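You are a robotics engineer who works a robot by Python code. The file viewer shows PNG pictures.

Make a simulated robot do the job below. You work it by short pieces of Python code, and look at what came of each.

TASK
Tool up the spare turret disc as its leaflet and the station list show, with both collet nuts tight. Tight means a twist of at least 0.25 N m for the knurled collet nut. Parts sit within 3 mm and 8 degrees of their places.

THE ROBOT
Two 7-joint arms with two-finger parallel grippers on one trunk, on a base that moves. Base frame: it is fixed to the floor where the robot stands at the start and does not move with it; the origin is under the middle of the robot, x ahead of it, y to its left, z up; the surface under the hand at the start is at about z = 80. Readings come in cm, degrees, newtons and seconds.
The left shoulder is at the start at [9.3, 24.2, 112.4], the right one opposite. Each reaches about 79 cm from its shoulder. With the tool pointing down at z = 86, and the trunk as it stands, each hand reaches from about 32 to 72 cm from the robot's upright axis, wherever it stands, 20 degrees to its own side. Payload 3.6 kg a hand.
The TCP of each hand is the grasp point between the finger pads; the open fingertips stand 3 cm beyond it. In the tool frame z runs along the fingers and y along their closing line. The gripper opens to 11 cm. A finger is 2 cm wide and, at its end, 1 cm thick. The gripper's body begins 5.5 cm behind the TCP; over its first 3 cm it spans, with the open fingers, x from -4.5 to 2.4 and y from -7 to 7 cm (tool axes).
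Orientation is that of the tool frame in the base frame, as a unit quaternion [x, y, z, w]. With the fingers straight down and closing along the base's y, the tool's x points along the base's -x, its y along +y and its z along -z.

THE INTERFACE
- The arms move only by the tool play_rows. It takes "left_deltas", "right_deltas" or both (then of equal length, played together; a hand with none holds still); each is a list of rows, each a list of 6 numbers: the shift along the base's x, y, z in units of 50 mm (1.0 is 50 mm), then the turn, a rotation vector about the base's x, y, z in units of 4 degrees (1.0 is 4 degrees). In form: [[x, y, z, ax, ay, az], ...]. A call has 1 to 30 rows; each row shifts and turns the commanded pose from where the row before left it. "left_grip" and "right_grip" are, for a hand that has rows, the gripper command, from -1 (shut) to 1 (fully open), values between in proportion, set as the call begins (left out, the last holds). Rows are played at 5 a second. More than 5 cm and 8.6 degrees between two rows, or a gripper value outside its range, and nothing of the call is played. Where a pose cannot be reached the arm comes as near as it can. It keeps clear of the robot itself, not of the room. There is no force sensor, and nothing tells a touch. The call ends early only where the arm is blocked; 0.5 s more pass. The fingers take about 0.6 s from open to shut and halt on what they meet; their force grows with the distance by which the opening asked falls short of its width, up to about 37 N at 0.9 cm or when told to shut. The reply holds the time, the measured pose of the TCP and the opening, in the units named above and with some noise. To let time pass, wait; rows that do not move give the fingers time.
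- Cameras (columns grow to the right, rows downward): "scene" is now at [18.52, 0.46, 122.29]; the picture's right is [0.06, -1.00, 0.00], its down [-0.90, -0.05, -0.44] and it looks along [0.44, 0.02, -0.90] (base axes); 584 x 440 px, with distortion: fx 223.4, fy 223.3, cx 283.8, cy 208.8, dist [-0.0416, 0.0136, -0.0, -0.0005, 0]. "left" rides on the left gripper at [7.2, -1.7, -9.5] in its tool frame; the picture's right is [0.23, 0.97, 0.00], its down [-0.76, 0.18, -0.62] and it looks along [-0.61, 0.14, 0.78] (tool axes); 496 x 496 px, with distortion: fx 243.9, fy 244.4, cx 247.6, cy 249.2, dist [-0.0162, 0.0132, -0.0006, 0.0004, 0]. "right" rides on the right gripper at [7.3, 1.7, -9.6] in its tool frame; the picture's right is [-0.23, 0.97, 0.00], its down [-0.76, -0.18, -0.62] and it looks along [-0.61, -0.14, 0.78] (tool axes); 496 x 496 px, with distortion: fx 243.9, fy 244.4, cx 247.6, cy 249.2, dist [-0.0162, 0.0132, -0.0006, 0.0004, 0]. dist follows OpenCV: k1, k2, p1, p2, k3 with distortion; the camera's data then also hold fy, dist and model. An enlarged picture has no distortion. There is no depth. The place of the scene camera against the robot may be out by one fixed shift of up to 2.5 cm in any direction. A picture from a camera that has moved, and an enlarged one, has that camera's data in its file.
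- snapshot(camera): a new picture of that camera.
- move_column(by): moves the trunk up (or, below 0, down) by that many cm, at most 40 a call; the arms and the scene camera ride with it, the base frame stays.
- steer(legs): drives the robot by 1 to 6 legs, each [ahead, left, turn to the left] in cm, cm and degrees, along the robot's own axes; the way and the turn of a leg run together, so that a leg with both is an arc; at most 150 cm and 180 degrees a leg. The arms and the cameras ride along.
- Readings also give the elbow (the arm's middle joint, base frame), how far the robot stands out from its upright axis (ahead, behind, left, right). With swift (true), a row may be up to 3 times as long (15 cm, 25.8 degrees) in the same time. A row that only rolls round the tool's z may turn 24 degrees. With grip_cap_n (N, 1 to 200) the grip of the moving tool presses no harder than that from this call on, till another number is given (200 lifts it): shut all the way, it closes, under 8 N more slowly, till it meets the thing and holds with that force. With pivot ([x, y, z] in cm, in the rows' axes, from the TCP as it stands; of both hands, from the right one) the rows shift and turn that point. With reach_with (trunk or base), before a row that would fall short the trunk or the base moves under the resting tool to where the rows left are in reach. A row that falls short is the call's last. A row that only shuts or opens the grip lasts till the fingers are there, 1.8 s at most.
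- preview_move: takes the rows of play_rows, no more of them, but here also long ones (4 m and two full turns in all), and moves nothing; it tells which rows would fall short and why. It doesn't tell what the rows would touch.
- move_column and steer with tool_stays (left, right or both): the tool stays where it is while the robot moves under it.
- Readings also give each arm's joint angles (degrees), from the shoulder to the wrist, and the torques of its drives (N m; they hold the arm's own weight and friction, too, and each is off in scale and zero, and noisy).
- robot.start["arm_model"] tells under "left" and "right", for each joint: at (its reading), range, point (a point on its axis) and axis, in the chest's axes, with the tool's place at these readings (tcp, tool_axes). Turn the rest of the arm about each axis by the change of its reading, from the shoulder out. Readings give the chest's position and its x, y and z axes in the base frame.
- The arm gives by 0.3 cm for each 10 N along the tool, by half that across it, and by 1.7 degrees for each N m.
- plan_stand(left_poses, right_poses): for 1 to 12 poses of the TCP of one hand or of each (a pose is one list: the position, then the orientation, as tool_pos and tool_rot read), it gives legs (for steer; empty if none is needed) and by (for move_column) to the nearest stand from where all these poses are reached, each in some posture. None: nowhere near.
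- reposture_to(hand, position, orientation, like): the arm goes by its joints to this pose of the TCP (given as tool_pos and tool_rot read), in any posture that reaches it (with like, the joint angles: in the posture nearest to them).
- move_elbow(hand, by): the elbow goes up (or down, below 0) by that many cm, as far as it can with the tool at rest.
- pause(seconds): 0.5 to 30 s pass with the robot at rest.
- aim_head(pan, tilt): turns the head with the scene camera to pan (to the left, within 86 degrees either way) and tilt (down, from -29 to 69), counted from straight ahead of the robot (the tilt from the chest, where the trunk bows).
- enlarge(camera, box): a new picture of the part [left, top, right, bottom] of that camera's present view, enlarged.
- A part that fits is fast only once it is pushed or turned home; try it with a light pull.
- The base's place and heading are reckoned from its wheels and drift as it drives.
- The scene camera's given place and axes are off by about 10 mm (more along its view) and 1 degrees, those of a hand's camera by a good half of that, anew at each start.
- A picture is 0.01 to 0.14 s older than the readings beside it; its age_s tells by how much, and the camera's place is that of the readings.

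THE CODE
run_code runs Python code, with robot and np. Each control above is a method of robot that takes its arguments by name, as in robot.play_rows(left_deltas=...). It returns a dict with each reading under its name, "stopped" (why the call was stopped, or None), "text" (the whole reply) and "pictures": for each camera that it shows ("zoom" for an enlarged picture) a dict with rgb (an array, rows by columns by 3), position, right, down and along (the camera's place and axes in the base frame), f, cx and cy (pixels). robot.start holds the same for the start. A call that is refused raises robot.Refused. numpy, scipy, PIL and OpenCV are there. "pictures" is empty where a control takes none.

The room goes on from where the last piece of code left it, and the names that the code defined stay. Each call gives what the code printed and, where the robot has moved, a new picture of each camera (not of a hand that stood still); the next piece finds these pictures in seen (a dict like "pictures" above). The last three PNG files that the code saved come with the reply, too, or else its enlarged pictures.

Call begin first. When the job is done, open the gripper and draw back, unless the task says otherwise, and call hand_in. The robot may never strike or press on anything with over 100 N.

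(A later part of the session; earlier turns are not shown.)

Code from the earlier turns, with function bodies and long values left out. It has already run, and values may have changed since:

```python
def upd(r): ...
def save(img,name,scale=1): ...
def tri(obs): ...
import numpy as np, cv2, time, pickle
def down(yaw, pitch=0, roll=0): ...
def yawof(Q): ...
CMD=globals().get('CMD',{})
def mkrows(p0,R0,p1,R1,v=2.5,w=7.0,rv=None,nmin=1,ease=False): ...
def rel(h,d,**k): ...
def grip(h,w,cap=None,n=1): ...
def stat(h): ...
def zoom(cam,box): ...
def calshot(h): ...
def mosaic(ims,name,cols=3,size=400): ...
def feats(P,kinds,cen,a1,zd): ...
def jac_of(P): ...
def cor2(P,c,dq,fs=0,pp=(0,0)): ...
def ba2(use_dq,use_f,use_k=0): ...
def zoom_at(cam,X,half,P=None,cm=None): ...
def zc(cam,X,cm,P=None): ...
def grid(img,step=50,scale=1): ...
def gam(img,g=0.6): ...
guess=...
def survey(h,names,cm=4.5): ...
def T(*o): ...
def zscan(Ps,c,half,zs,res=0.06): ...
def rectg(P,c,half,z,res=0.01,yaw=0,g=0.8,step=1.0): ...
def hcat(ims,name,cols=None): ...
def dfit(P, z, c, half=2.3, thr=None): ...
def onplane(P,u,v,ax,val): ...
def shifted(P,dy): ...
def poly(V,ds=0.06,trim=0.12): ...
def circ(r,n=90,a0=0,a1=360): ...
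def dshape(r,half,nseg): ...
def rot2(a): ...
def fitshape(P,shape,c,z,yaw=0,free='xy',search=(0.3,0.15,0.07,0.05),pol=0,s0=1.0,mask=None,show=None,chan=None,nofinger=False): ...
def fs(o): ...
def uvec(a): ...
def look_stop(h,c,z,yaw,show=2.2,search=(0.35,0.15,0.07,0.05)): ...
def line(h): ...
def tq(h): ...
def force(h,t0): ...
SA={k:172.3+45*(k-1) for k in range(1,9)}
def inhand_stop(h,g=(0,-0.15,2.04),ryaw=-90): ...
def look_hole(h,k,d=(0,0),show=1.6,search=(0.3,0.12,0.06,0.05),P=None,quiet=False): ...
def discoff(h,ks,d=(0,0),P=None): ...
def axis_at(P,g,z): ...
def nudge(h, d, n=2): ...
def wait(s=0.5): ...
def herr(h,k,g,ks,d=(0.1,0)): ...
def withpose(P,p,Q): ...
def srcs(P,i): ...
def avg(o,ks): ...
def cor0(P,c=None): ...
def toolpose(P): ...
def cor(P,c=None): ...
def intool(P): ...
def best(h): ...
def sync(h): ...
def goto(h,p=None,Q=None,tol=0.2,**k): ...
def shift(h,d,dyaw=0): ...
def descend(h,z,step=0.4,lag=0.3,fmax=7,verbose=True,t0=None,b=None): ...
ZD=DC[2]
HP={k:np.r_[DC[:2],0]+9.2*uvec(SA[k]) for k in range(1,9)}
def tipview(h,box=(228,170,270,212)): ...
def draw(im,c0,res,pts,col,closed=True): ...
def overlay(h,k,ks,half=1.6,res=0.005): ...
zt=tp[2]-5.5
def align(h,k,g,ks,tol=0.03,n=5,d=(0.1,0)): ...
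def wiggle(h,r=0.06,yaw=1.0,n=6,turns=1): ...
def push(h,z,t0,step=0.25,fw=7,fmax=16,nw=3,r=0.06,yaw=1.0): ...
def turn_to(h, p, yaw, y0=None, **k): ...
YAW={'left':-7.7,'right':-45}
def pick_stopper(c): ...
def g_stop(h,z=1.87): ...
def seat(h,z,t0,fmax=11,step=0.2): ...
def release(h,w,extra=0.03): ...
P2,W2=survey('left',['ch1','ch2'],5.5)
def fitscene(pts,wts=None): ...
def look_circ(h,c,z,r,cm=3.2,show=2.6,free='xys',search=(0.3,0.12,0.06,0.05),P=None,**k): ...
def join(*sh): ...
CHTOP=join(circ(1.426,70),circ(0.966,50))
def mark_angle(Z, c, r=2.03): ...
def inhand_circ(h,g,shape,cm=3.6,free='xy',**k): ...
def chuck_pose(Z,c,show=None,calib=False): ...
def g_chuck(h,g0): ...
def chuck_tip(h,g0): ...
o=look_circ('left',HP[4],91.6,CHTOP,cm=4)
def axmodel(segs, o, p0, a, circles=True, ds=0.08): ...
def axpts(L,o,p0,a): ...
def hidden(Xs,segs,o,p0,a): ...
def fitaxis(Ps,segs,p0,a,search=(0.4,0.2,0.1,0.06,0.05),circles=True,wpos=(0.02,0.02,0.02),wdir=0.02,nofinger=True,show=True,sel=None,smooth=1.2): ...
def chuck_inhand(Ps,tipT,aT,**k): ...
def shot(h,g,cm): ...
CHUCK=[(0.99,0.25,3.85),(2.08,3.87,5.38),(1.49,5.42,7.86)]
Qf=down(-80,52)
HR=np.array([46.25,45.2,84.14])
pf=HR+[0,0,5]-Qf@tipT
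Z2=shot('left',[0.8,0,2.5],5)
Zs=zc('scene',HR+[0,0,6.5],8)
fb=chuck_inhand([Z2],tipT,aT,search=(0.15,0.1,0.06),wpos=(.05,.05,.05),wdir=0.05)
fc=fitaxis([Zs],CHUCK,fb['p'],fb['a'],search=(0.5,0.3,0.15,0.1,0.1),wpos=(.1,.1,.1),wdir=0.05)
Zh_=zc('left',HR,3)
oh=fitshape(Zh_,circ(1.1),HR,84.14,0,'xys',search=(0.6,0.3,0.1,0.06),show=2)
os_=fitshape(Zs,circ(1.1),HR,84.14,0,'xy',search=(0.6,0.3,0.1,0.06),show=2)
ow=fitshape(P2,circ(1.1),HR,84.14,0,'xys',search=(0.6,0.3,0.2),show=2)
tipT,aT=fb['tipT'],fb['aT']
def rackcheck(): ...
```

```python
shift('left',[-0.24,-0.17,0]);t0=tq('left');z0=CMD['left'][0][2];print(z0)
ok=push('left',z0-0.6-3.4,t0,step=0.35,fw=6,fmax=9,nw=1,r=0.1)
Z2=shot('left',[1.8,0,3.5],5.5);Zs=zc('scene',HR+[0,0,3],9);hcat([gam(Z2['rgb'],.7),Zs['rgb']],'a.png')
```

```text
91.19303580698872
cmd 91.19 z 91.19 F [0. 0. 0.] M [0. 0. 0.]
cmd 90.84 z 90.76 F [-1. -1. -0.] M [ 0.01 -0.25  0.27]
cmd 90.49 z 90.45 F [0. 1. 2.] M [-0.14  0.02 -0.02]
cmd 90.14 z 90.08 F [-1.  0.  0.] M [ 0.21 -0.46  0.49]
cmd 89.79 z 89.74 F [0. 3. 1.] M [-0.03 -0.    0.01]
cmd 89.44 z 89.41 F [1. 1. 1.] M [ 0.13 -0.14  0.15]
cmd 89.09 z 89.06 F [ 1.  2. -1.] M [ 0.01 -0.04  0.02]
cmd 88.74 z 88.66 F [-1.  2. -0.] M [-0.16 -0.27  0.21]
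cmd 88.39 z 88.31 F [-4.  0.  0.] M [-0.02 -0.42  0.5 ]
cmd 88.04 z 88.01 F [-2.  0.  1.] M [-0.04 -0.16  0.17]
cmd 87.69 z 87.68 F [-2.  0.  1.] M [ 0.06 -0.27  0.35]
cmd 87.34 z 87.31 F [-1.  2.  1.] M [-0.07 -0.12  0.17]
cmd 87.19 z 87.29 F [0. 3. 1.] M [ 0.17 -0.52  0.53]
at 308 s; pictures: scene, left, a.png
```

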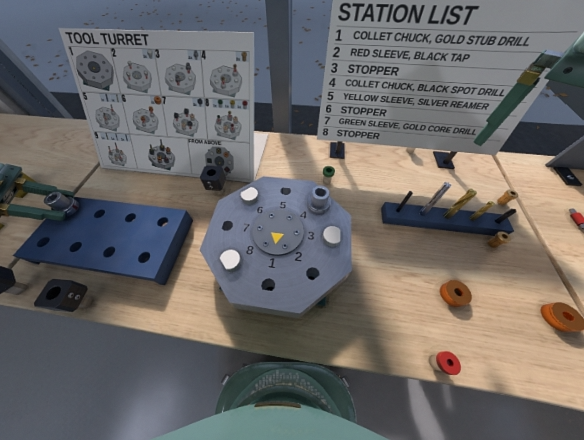

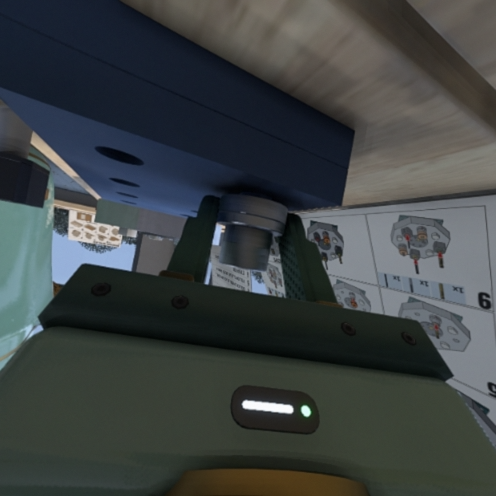

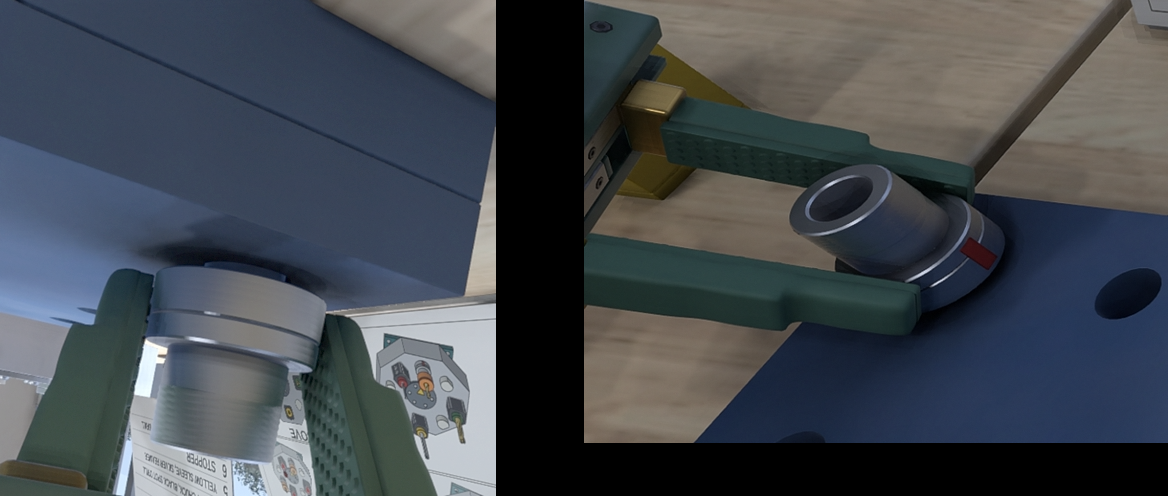

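```python
descend('left',CMD['left'][0][2]-0.3,step=0.15,t0=t0)
release('left',6.5,0.0);rel('left',[0,0,3],v=1.0);rel('left',[0,0,8],v=2)
Zs=zc('scene',HR+[0,0,3],6);save(Zs['rgb'],'a.png')
rows=mkrows(*CMD['left'],[46.3,45.2,97],down(-170),2,7);print(robot.preview_move(left_deltas=rows)['text'])
```

```text
cmd 87.04 z 86.97 lag -0.12 F [0. 3. 1.]
cmd 86.89 z 86.81 lag -0.13 F [-2.  1.  1.]
free
every row is in reach
at 314 s; pictures: scene, left, a.png
```

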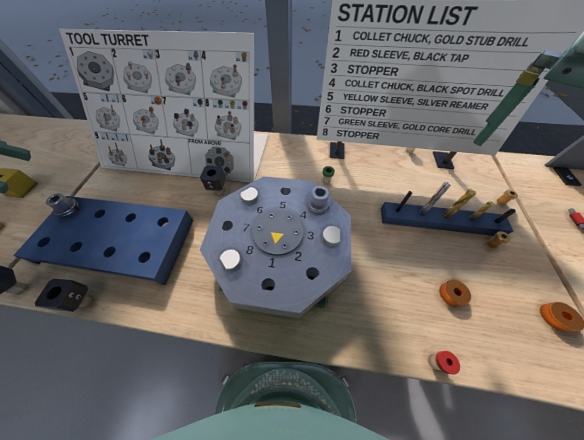

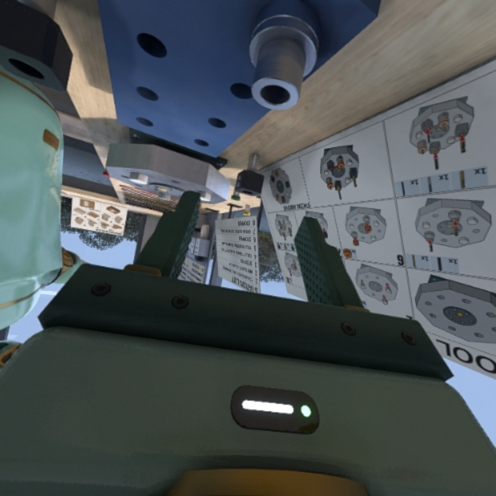

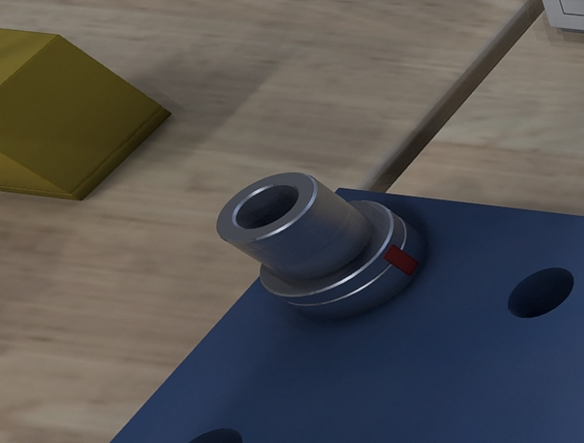

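```python
goto('left',[46.3,45.2,97],down(-170),v=2,w=7);YAW['left']=-170;grip('left',5.5);goto('left',[46.3,45.2,92.5],v=1.5);stat('left')
o=look_circ('left',HR,88.25,CHTOP,cm=4,search=(0.4,0.2,0.1,0.05,0.05))
def center_on(h,c,z,shape,zt,cm=3.6,tol=0.05,zmid=None,step=0.5,show=2.6):
    # centre over a round top at height z, go down to TCP height zt, centre again
    o=look_circ(h,c,z,shape,cm=cm,free='xy',show=show);dz=max(0,CMD[h][0][2]-(zmid or zt+1.5));shift(h,np.r_[o['e'],-dz]) if dz<4.5 else rel(h,np.r_[o['e'],-dz],v=1.5)
    ok=descend(h,zt,step=step,verbose=1)
    for i in range(3):
        o=look_circ(h,o['c'],z,shape,cm=cm,free='xy',show=show)
        if np.linalg.norm(o['e'])<tol or i==2 or not ok:break
        shift(h,o['e']*(1 if i==0 else .8))
    o['ok']=ok;return o
zt=o['c3'][2];print(zt)
o=center_on('left',o['c'],zt,CHTOP,zt+1.1)
print(grip('left',0,cap=20));t0=tq('left');shift('left',[0,0,0.4])
turn_to('left',CMD['left'][0],-80,tol=1);print(force('left',t0))
descend('left',CMD['left'][0][2]-0.4,step=0.2);release('left',5.5,0);rel('left',[0,0,3.2],v=1.5);turn_to('left',CMD['left'][0],-170)
o=look_circ('left',o['c'],zt,CHTOP,cm=4);print(mark_angle(o['Z'],o['c']));hcat([gam(o['Z']['rgb'],.7)],'a.png')
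```

```text
Traceback (most recent call last):
  File "code72", line 1, in <module>
    goto('left',[46.3,45.2,97],down(-170),v=2,w=7);YAW['left']=-170;grip('left',5.5);goto('left',[46.3,45.2,92.5],v=1.5);stat('left')
    ~~~~^^^^^^^^^^^^^^^^^^^^^^^^^^^^^^^^^^^^^^^^^^
RuntimeError: PREVIEW: left hand would fall short: row 4 (row 4: joint 5 at its end (1 is at the shoulder); short by 0.1 cm and 7.0 degrees; another posture of the arm reaches the last pose; with reach_with the robot looks for a place from which the rows are in reach)
at 314 s; pictures: scene
```

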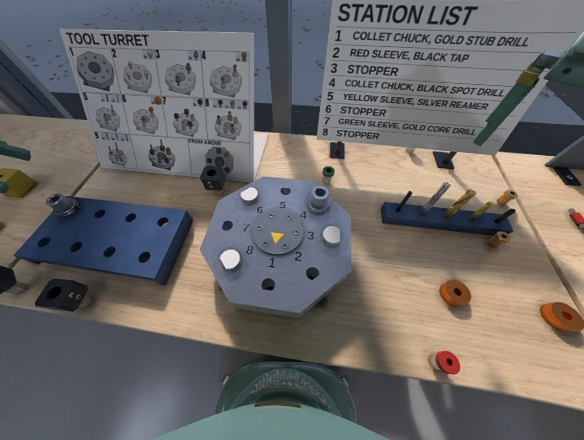

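```python
def trymove(h,cands):
    for p,Q,v,w in cands:
        try: goto(h,p,Q,v=v,w=w);return True
        except RuntimeError as e:
            if 'PREVIEW' not in str(e):raise
            print('no',str(e)[:120])
    return False
print(trymove('left',[([46.3,42,97],down(-80),2,7),([46.3,42,97],down(-120),2,7),([44,38,96],down(-80),2,7)]));stat('left')
```

```text
True
left p [46.26 41.86 96.99] yaw -79.9 z [-0. -0. -1.] w 6.5 err [-0.04 -0.14 -0.01] [-0.09  0.07  0.14] q [  66.   69.  -39.  105.  137. -141.    4.]
at 317 s; pictures: scene, left
```

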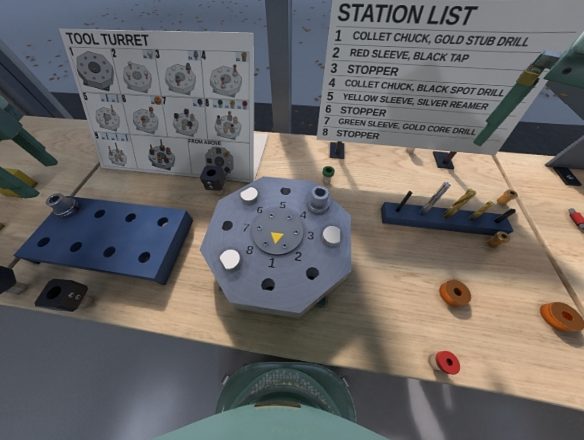

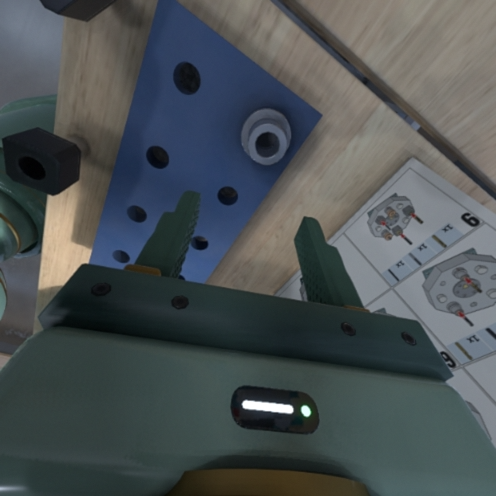

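```python
YAW['left']=-80;turn_to('left',[46.3,45.2,96],-170);grip('left',5.5);goto('left',[46.3,45.2,92.5],v=1.5);stat('left')
o=look_circ('left',HR,88.25,CHTOP,cm=4,search=(0.4,0.2,0.1,0.05,0.05))
def center_on(h,c,z,shape,zt,cm=3.6,tol=0.05,zmid=None,step=0.5,show=2.6):
    # centre over a round top at height z, go down to TCP height zt, centre again
    o=look_circ(h,c,z,shape,cm=cm,free='xy',show=show);dz=max(0,CMD[h][0][2]-(zmid or zt+1.5));shift(h,np.r_[o['e'],-dz]) if dz<2.5 else rel(h,np.r_[o['e'],-dz],v=1.5)
    ok=descend(h,zt,step=step,verbose=1)
    for i in range(3):
        o=look_circ(h,o['c'],z,shape,cm=cm,free='xy',show=show)
        if np.linalg.norm(o['e'])<tol or i==2 or not ok:break
        shift(h,o['e']*(1 if i==0 else .8))
    o['ok']=ok;return o
zt=o['c3'][2];print(zt);assert 87.9<zt<88.6 and o['inl']>.6
o=center_on('left',o['c'],zt,CHTOP,zt+1.1)
print(grip('left',0,cap=20));t0=tq('left');shift('left',[0,0,0.4])
turn_to('left',CMD['left'][0],-80,tol=1);print(force('left',t0))
descend('left',CMD['left'][0][2]-0.4,step=0.2);release('left',5.5,0);rel('left',[0,0,3.2],v=1.5);turn_to('left',CMD['left'][0],-170)
o=look_circ('left',o['c'],zt,CHTOP,cm=4);print(mark_angle(o['Z'],o['c']));hcat([gam(o['Z']['rgb'],.7)],'a.png')
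```

```text
left p [46.17 45.29 92.52] yaw -170.1 z [-0.   -0.01 -1.  ] w 5.51 err [-0.13  0.09  0.02] [-0.35  0.08 -0.13] q [  50.   68.  -26.  101.  127. -136.  -98.]
c [46.15 45.27 88.25] yaw 0.0 s 1.000 inl 0.95 c3 [46.15 45.27 88.25] tool [-0.03  0.08  4.3 ] tool3 [-0.03  0.08  4.3 ]
88.25141577441151
c [46.14 45.27 88.25] yaw 0.0 s 1.000 inl 0.97 c3 [46.14 45.27 88.25] tool [-0.03  0.08  4.3 ] tool3 [-0.03  0.08  4.3 ]
cmd 89.35 z 89.44 lag 0.02 F [-1.  0. -0.]
free
c [46.2  45.22 88.25] yaw 0.0 s 1.000 inl 0.89 c3 [46.2  45.22 88.25] tool [-0.03  0.09  1.2 ] tool3 [-0.03  0.09  1.2 ]
c [46.24 45.23 88.25] yaw 0.0 s 1.000 inl 0.83 c3 [46.24 45.23 88.25] tool [ 0.07 -0.06  1.12] tool3 [ 0.07 -0.06  1.12]
c [46.26 45.22 88.25] yaw 0.0 s 1.000 inl 0.85 c3 [46.26 45.22 88.25] tool [ 0.04 -0.05  1.15] tool3 [ 0.04 -0.05  1.15]
2.94
[-0.99 -0.81 -1.46  0.16 -0.18  0.02]
cmd 89.55 z 89.54 lag -0.02 F [ 0.  2. -1.]
cmd 89.35 z 89.52 lag 0.16 F [-3. -0.  1.]
free
c [46.17 45.23 88.25] yaw 0.0 s 1.003 inl 0.94 c3 [46.19 45.24 88.29] tool [-0.16 -0.21  4.45] tool3 [-0.14 -0.21  4.41]
mark [-13.5   -4.61   3.27] z [84.06 85.38]
-4.61113978154686
at 338 s; pictures: scene, left, a.png
```

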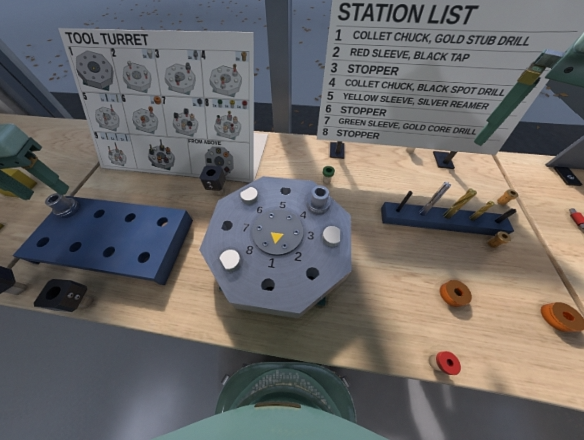

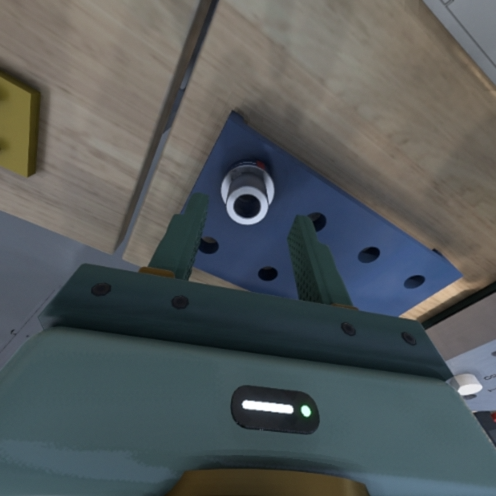

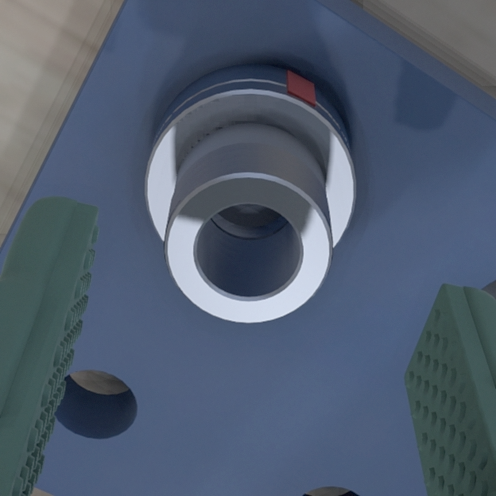

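```python
turn_to('left',CMD['left'][0],-183)
o=center_on('left',o['c'],88.27,CHTOP,89.35)
print(grip('left',0,cap=32));g0=np.array([0,0,1.12])
gt,m,Z=chuck_tip('left',g0)
rel('left',[0,0,4.2],v=0.7);rel('left',[0,0,8],v=1.5)
turn_to('left',[38,22,101.5],-90,v=2);turn_to('left',[HP[1][0],HP[1][1],100.5],-9,v=2);stat('left')
gt,m,Z=chuck_tip('left',g0)
Zs=zc('scene',[HP[1][0],HP[1][1],92],7)
hcat([gam(Z['rgb'],.7),Zs['rgb']],'a.png')
```

```text
c [46.23 45.28 88.27] yaw 0.0 s 1.000 inl 0.98 c3 [46.23 45.28 88.27] tool [-0.19 -0.09  4.44] tool3 [-0.19 -0.09  4.44]
cmd 89.35 z 89.49 lag 0.17 F [0. 0. 0.]
free
c [46.17 45.16 88.27] yaw 0.0 s 1.000 inl 0.87 c3 [46.17 45.16 88.27] tool [-0.25 -0.09  1.22] tool3 [-0.25 -0.09  1.22]
c [46.25 45.22 88.27] yaw 0.0 s 1.000 inl 1.00 c3 [46.25 45.22 88.27] tool [ 0.04 -0.    1.15] tool3 [ 0.04 -0.    1.15]
2.98
mark [-11.8   -3.79   4.04] z [84.29 85.55]
top tool [0.02 0.01 1.21] tilt(deg) [ 2.59 -0.13] [0.06 0.02] inl 0.90 0.89 0.93 mark -3.8 rel -0.9
tip in tool [0.16 0.03 9.11]
left p [ 30.39   1.67 100.52] yaw -9.1 z [-0. -0. -1.] w 2.98 err [ 0.03 -0.04  0.02] [-0.1   0.24 -0.06] q [128.  14. -97. 128. 137. -89. 127.]
mark [161.68 169.98 177.81] z [95.24 96.46]
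top tool [0.   0.01 1.24] tilt(deg) [-0.85  0.37] [-0.69  0.21] inl 0.84 1.00 0.78 mark 170.0 rel -1.1
tip in tool [0.08 0.04 9.14]
at 354 s; pictures: scene, left, a.png
```

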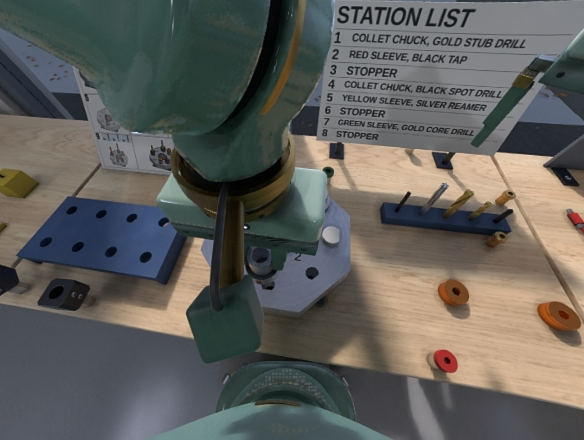

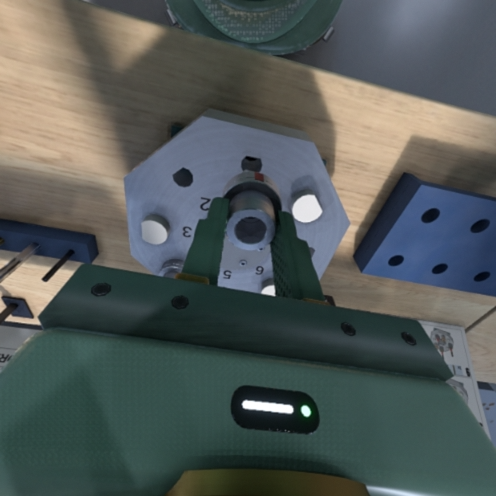

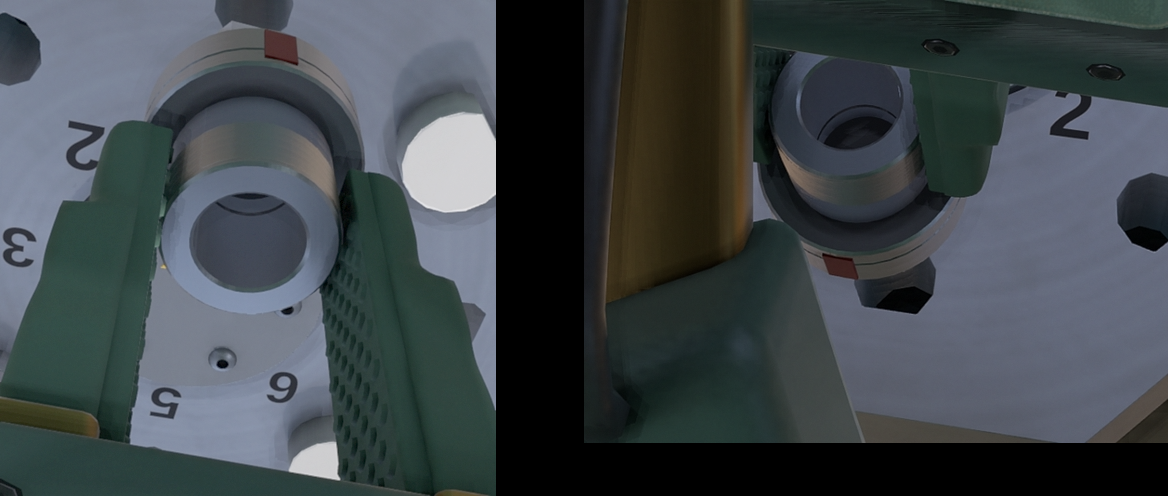

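```python
shift('left',[0,0,0],SA[1]-m)
align('left',1,gt,[1,2],n=2,d=(0,0),tol=.05)
rel('left',[0,0,97.0-CMD['left'][0][2]],v=1.0)
gt,m,Z=chuck_tip('left',g0)
if abs((m-SA[1]+180)%360-180)>0.6:shift('left',[0,0,0],(SA[1]-m+180)%360-180)
align('left',1,gt,[2,7],d=(0,0),n=4,tol=0.04)
t0=tq('left')
ok=push('left',93.1,t0,step=0.25,fw=6,fmax=12,nw=2)
Zs=zc('scene',[HP[1][0],HP[1][1],89],5);gt,m,Z=chuck_tip('left',g0)
hcat([gam(Z['rgb'],.7),Zs['rgb']],'a.png')
```

```text
align e [ 0.1  -0.01] n 2 spread [0.02 0.02]
align e [ 0.01 -0.  ] n 2 spread [0.01 0.02]
Traceback (most recent call last):
  File "code76", line 3, in <module>
    rel('left',[0,0,97.0-CMD['left'][0][2]],v=1.0)
    ~~~^^^^^^^^^^^^^^^^^^^^^^^^^^^^^^^^^^^^^^^^^^^
RuntimeError: PREVIEW: left hand would fall short: row 3, 4, 5 (row 3: the arm would meet the robot's body; short by 0.6 cm and 0.0 degrees; the last pose is in reach with the trunk moved by -10.0 cm; with reach_with the robot looks for a place from which the rows are in reach)
at 355 s; pictures: scene, 895_zoom.png, 898_zoom.png, 899_zoom.png
```

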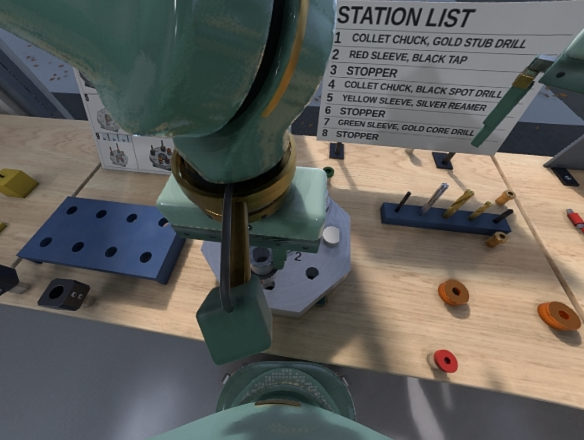

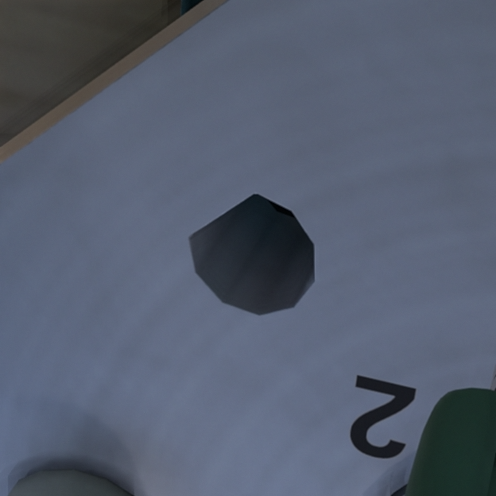

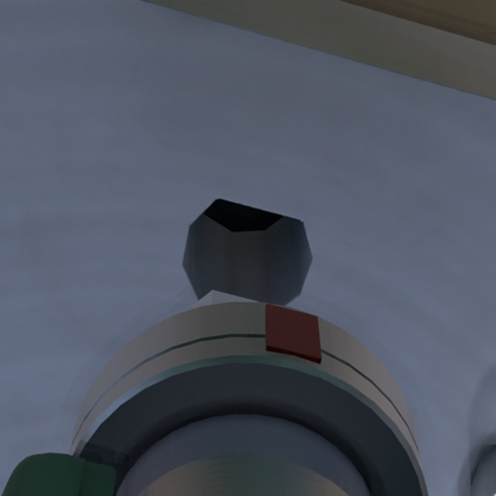

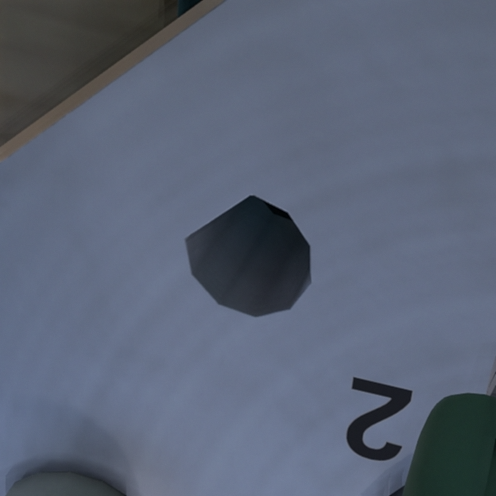

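```python
rel('left',[0,0,1.5],check=False)
r=upd(robot.steer(legs=[[-6,0,0]]));print(r['text'])
sync('left');sync('right');stat('left')
CMD['left']=(CMD['left'][0],best('left')[1]);CMD['right']=(CMD['right'][0],best('right')[1])
goto('left',[HP[1][0],HP[1][1],100.5],down(-6.7));YAW['left']=-6.7
gt,m,Z=chuck_tip('left',g0)
d,os_,P=discoff('left',[1,2,7],(0,0))
print(robot.preview_move(left_deltas=mkrows(*CMD['left'],CMD['left'][0]-[0,0,8.2],CMD['left'][1],1))['text'])
```

```text
time_s: 357.5
left_tool_pos: [24.59, 1.55, 102.03]
left_tool_rot: [0.06, 0.998, 0.001, -0.001]
left_width: 2.98
left_joint angles: [130.2, 14.5, -95.9, 126.9, 140.2, -89.9, 127.5]
left_joint torques: [11.65, 2.82, 7.55, -3.03, 0.18, 0.1, -0.01]
left_elbow: [30.7, 28.87, 127.12]
right_tool_pos: [33.76, -29.94, 106.15]
right_tool_rot: [0.381, 0.925, -0.001, 0.002]
right_width: 11.0
right_joint angles: [140.1, 67.4, -108.7, 124.2, -109.1, 118.6, -119.8]
right_joint torques: [12.43, -6.15, 4.29, -1.07, -0.01, 0.16, -0.05]
right_elbow: [15.07, -51.97, 121.18]
trunk travel left (down, up): [-24.4, 51.9]
robot x, y, heading: [-6.14, 0.24, 0.3]
stands out: [45.5, 30.3, 35.7, 58.9]
chest position: [1.37, -0.01, 113.18]
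chest axes: [[0.9791, -0.0004, -0.2035], [0.0005, 1.0, 0.0002], [0.2035, -0.0003, 0.9791]]
head pan, tilt: [0.0, 55.1]
left p [ 24.59   1.55 102.03] yaw -6.9 z [-0.  0. -1.] w 2.98 err [ 0.05 -0.03 -0.03] [-0.05  0.02  0.01] q [130.  14. -96. 127. 140. -90. 128.]
mark [163.81 172.21 179.98] z [95.15 96.44]
top tool [0.03 0.01 1.2 ] tilt(deg) [-0.52  0.51] [-0.48  0.56] inl 0.78 1.00 0.82 mark 172.2 rel -0.9
tip in tool [0.08 0.05 9.1 ]
 hole 1 d [-0.04 -0.03] inl 0.80
 hole 2 d [-0.04 -0.05] inl 1.00
every row is in reach
at 359 s; pictures: scene, right, 909_zoom.png, 910_zoom.png, 911_zoom.png
```

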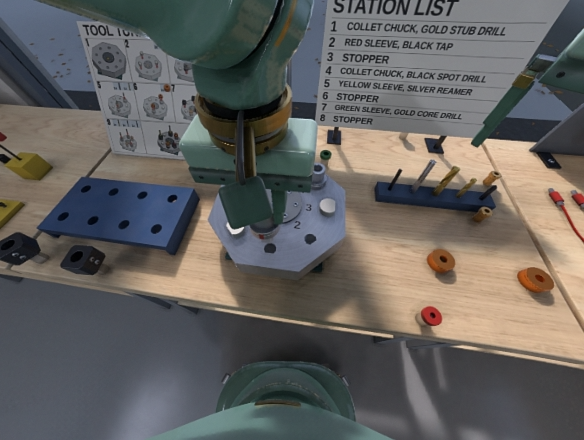

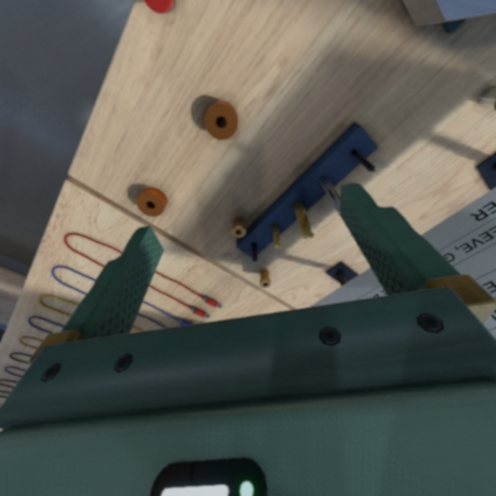

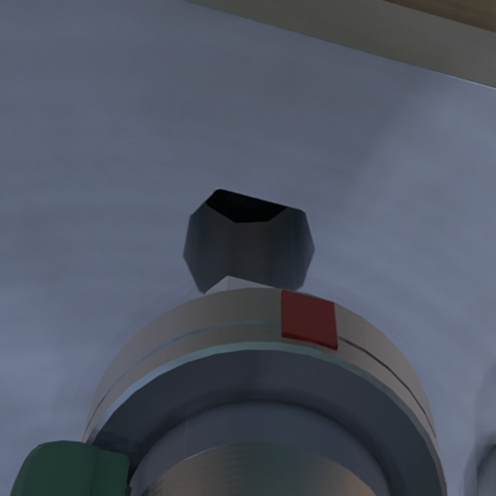

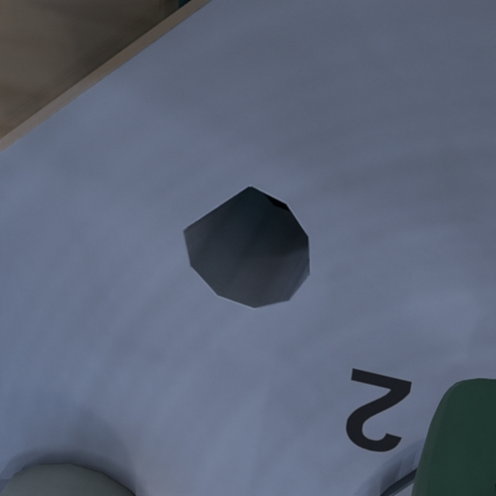

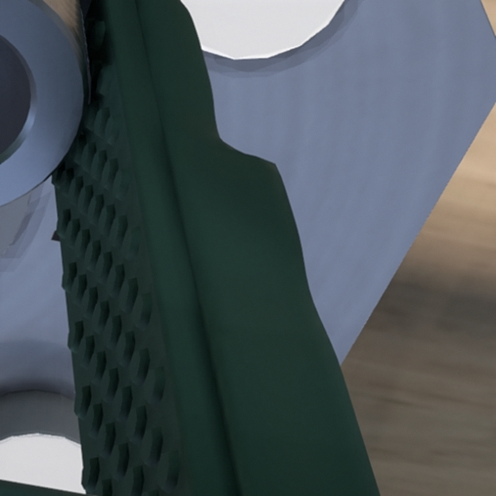

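```python
align('left',1,gt,[1,2],n=2,d=(0,0),tol=.05)
rel('left',[0,0,97.0-CMD['left'][0][2]],v=1.0)
gt,m,Z=chuck_tip('left',g0)
if abs((m-SA[1]+180)%360-180)>0.6:shift('left',[0,0,0],(SA[1]-m+180)%360-180)
align('left',1,gt,[2],d=(0,0),n=4,tol=0.04)
t0=tq('left')
ok=push('left',93.1,t0,step=0.25,fw=6,fmax=12,nw=2)
Zs=zc('scene',[HP[1][0],HP[1][1],89],5);gt,m,Z=chuck_tip('left',g0)
hcat([gam(Z['rgb'],.7),Zs['rgb']],'a.png')
```

```text
align e [ 0.1  -0.23] n 2 spread [0.01 0.02]
align e [-0.06  0.  ] n 2 spread [0.01 0.03]
mark [163.82 172.03 179.88] z [91.74 93.01]
top tool [0.02 0.01 1.21] tilt(deg) [-0.55  0.47] [-0.63  0.36] inl 0.82 1.00 0.76 mark 172.0 rel -1.2
tip in tool [0.09 0.03 9.11]
align e [0.15 0.09] n 1 spread [0. 0.]
align e [-0.02 -0.02] n 1 spread [0. 0.]
cmd 97.00 z 96.98 F [0. 0. 0.] M [0. 0. 0.]
cmd 96.75 z 96.77 F [3. 0. 2.] M [-0.08  0.24 -0.02]
cmd 96.50 z 96.37 F [1. 1. 0.] M [-0.11  0.24 -0.04]
cmd 96.25 z 96.14 F [ 1.  2. -1.] M [-0.16  0.27 -0.03]
cmd 96.00 z 95.89 F [ 0.  2. -0.] M [-0.03  0.29  0.03]
cmd 95.75 z 95.58 F [ 1.  2. -1.] M [-0.34  0.19  0.03]
cmd 95.50 z 95.32 F [1. 4. 0.] M [0.15 0.51 0.01]
cmd 95.25 z 95.20 F [-1.  5.  5.] M [-0.12  0.2   0.02]
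cmd 95.00 z 95.07 F [-0.  5.  8.] M [ 0.14  0.42 -0.04]
  wiggled: z 94.91 F [ 1.  3. -2.]
cmd 94.75 z 94.72 F [1. 3. 2.] M [ 0.01  0.29 -0.07]
cmd 94.50 z 94.42 F [3. 0. 1.] M [0.41 0.33 0.05]
cmd 94.25 z 94.42 F [1. 3. 8.] M [-0.01  0.4  -0.07]
  wiggled: z 94.23 F [1. 0. 2.]
cmd 94.00 z 94.26 F [0. 4. 9.] M [ 0.09  0.43 -0.04]
  wiggled: z 94.06 F [1. 4. 2.]
cmd 93.75 z 94.04 F [-0.  6. 12.] M [ 0.    0.46 -0.06]
  wiggled: z 93.86 F [-1.  5.  4.]
cmd 93.50 z 93.43 F [1. 5. 1.] M [-0.2   0.45 -0.  ]
cmd 93.25 z 93.39 F [0. 6. 9.] M [ 0.    0.51 -0.03]
  wiggled: z 93.32 F [1. 1. 4.]
cmd 93.10 z 93.33 F [-2.  1.  7.] M [0.12 0.35 0.01]
  wiggled: z 93.21 F [-2.  5.  4.]
mark [164.1  172.06 179.63] z [88.04 89.23]
top tool [0.03 0.01 1.2 ] tilt(deg) [-0.56  0.35] [-0.54  0.52] inl 0.85 1.00 0.94 mark 172.1 rel -1.1
tip in tool [0.09 0.05 9.1 ]
at 379 s; pictures: scene, left, a.png
```

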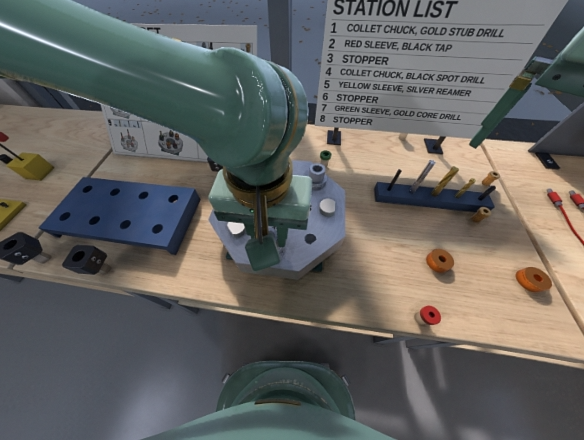

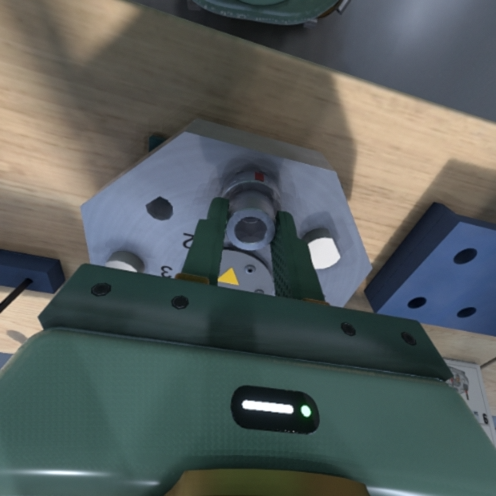

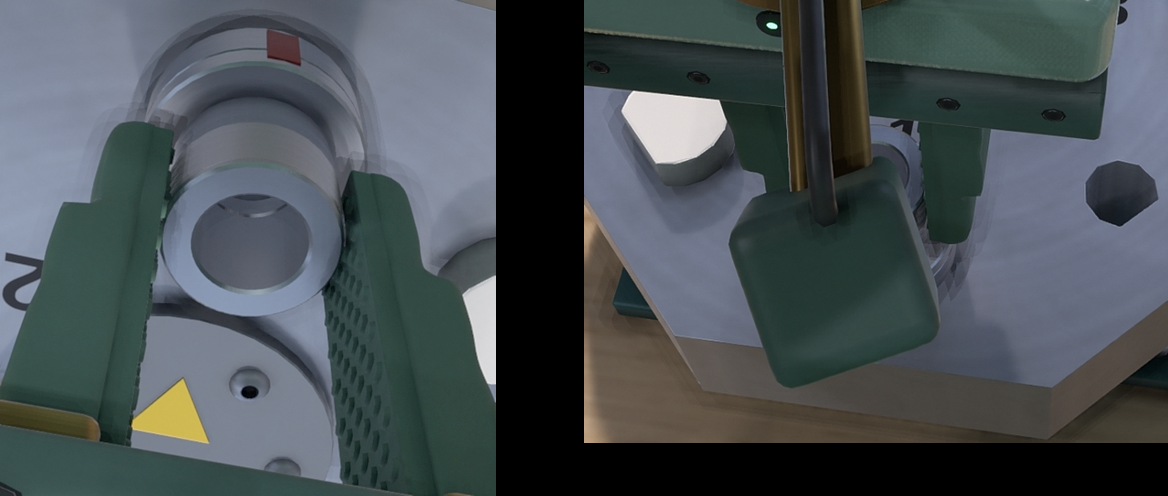

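```python
shift('left',[0,0.06,0]);push('left',92.1,t0,step=0.2,fw=8,fmax=14,nw=1)
release('left',5.5);rel('left',[0,0,4],v=1.5)
o=look_circ('left',HP[1],91.6,CHTOP,cm=4);print(o['c3']-HP[1]);d,os_,P=discoff('left',[2,7],(0,0))
rel('left',[0,0,5]);turn_to('left',[34,30,104],-45)
Zs=zc('scene',[HP[1][0],HP[1][1],89],5);Zs2=zc('scene',[HP[4][0],HP[4][1],89],5)
for Z_,k in((Zs,1),(Zs2,4)):
    f=fitaxis([Z_],CHUCK[1:],np.r_[HP[k][:2],ZD-3.85],[0,0,1],search=(0.4,0.2,0.1,0.08),wpos=(.05,.05,.05),wdir=2);print(f['p']-HP[k],f['inl'])
hcat([gam(o['Z']['rgb'],.7),Zs['rgb'],Zs2['rgb']],'a.png')
```

```text
cmd 93.10 z 93.21 F [-2.  5.  4.] M [ 0.02  0.5  -0.04]
cmd 92.90 z 93.20 F [-2.  3. 12.] M [ 0.13  0.49 -0.04]
  wiggled: z 92.88 F [-2.  2.  5.]
cmd 92.70 z 92.87 F [-2.  3. 12.] M [ 0.02  0.66 -0.05]
  wiggled: z 92.71 F [-0. -2.  9.]
cmd 92.55 z 92.71 F [-1.  1. 10.] M [ 0.1   0.67 -0.08]
cmd 92.40 z 92.71 F [-2.  4. 15.] M [-0.05  0.65 -0.1 ]
c [30.38  1.7  91.6 ] yaw 0.0 s 0.997 inl 0.82 c3 [30.4   1.71 91.55] tool [ 0.29 -0.04  4.91] tool3 [ 0.26 -0.04  4.96]
[ 0.05 -0.01 91.55]
 hole 2 d [0.07 0.  ] inl 1.00
[ 0.17  0.06 83.32] [(257, 326)]
[ 0.05  0.08 83.28] [(225, 329)]
at 392 s; pictures: scene, left, a.png
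```

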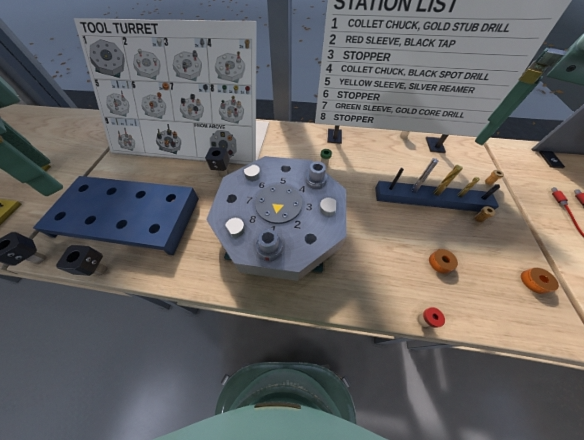

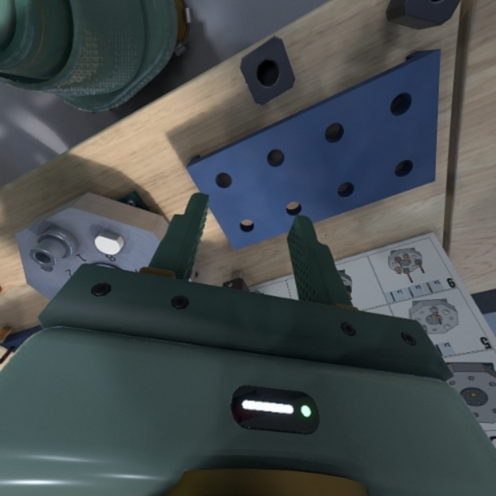

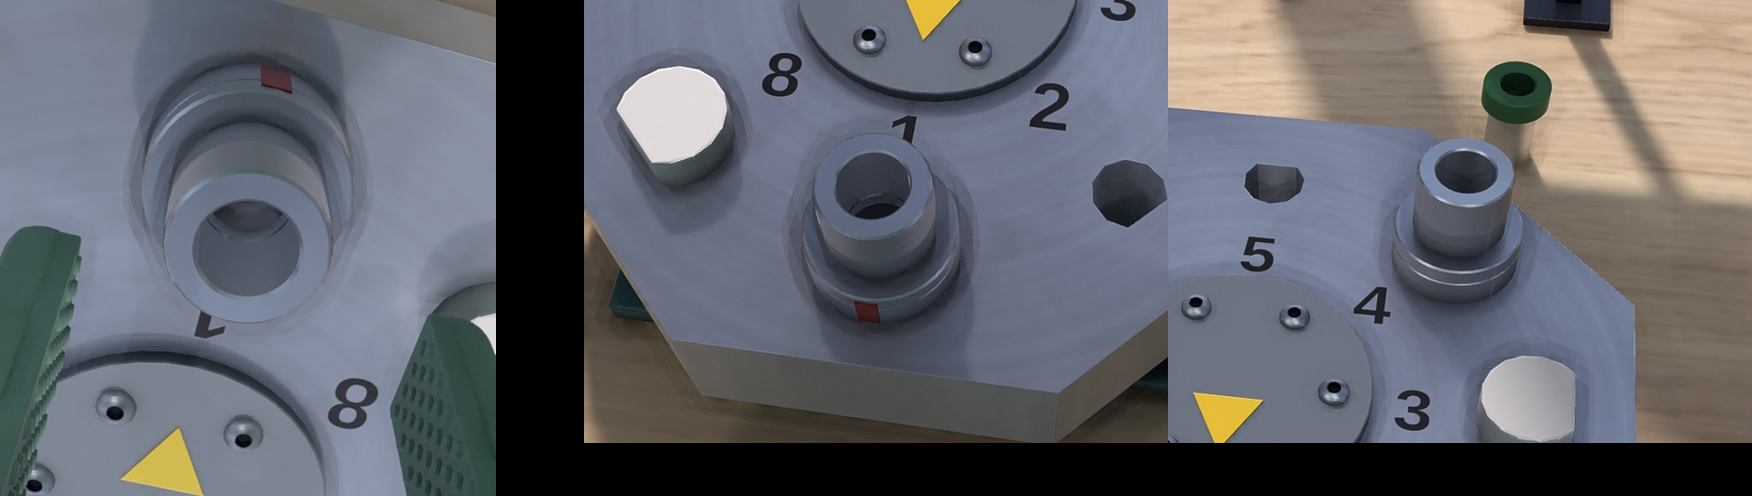

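```python
YAW['right']=yawof(CMD['right'][1])
Zr11=zoom('right',[300,165,400,265]);Zr11b=zoom('right',[95,205,195,305])
grip('right',0.0,n=3);Zr0=zoom('right',[200,160,300,260]);grip('right',9.0,n=3)
hcat([grid(gam(z['rgb'],.6)) for z in (Zr0,Zr11,Zr11b)],'a.png')
guess.update(col1=np.array([40.7,-42.8,82]),col2=np.array([51.6,-50.7,82]),nut1=np.array([30.5,-30.5,81]),nut2=np.array([27,-46.5,81]),drills=np.array([45,-35,85]),red=np.array([20.9,-24.4,82]))
turn_to('right',[42,-42,101],-20);stat('right')
R1=survey('right',['col1','col2'],3.5);R1[1]['drills']=zc('right',guess['drills'],15,R1[0])
hcat([gam(R1[1][k]['rgb'],.8) for k in R1[1]],'b.png')
```

```text
right p [ 41.96 -42.08 100.92] yaw -20.3 z [-0.  0. -1.] w 8.99 err [-0.04 -0.08 -0.08] [ 0.15  0.21 -0.28] q [ 136.   70. -118.  100. -115.  113. -170.]
at 397 s; pictures: scene, right, a.png, b.png
```

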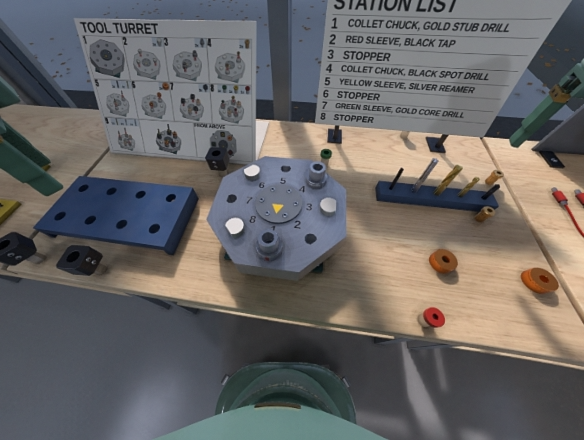

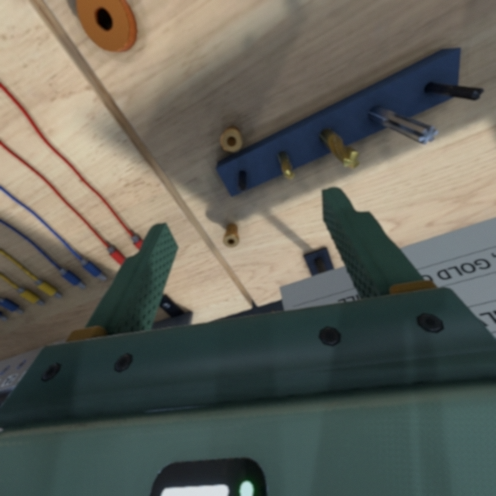

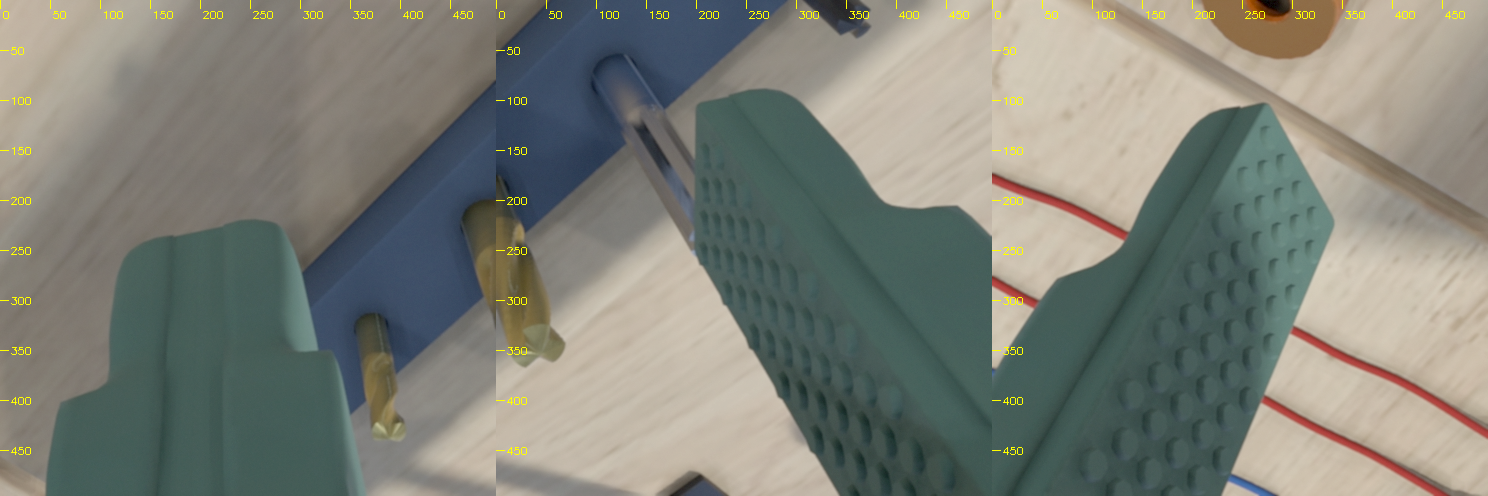

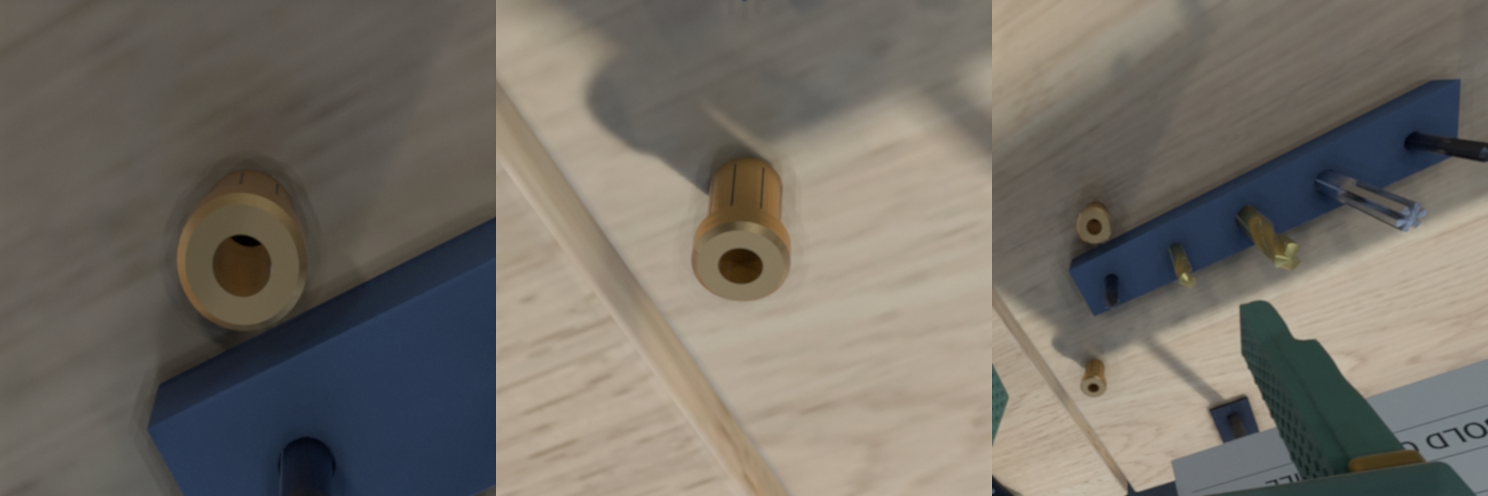

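```python
a=tri([(shifted(Zr11,5.5),697-496,103),(shifted(Zr11b,-5.5),1266-992,103),(shifted(Zr0,0),200,231)]);b=tri([(shifted(Zr11,5.5),695-496,247),(shifted(Zr11b,-5.5),1334-992,223)]);print(a,b)
for i,n in enumerate(['tap','reamer','core','stub','spot']):guess[n]=np.array([47.3-0.72*i,-24.3-5.3*i,86])
names=['col1','col2','tap','reamer','core','stub','spot']
R1=survey('right',names,4.5)
turn_to('right',[44,-40,101],-120);stat('right');R2=survey('right',names,4.5)
turn_to('right',[44,-41,101],-250);stat('right');R3=survey('right',names,4.5)
for V,nm in((R1,'a'),(R2,'b'),(R3,'c')):
    print(list(V[1]));mosaic([grid(gam(V[1][k]['rgb'],.75),100) for k in V[1]],nm+'.png',4,372)
```

```text
(array([1.09, 0.01, 2.81]), [0.01, 0.01, 0.0]) (array([-0.78,  0.01,  2.81]), [0.04, 0.04])
right p [ 44.   -39.91 100.85] yaw -120.0 z [ 0. -0. -1.] w 8.99 err [-0.    0.09 -0.15] [-0.1  -0.06  0.  ] q [ 128.   66. -109.   97. -117.  114.  -68.]
right p [ 43.94 -41.02 100.99] yaw 110.1 z [-0.    0.01 -1.  ] w 8.99 err [-0.06 -0.02 -0.01] [0.29 0.22 0.11] q [ 117.   68.  -96.   96. -124.  121.   57.]
['col1', 'col2', 'tap', 'reamer', 'core', 'stub', 'spot']
['col1', 'col2', 'reamer', 'core', 'stub', 'spot']
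['col1', 'col2', 'tap', 'reamer', 'core', 'stub', 'spot']
at 406 s; pictures: scene, right, a.png, b.png, c.png
```

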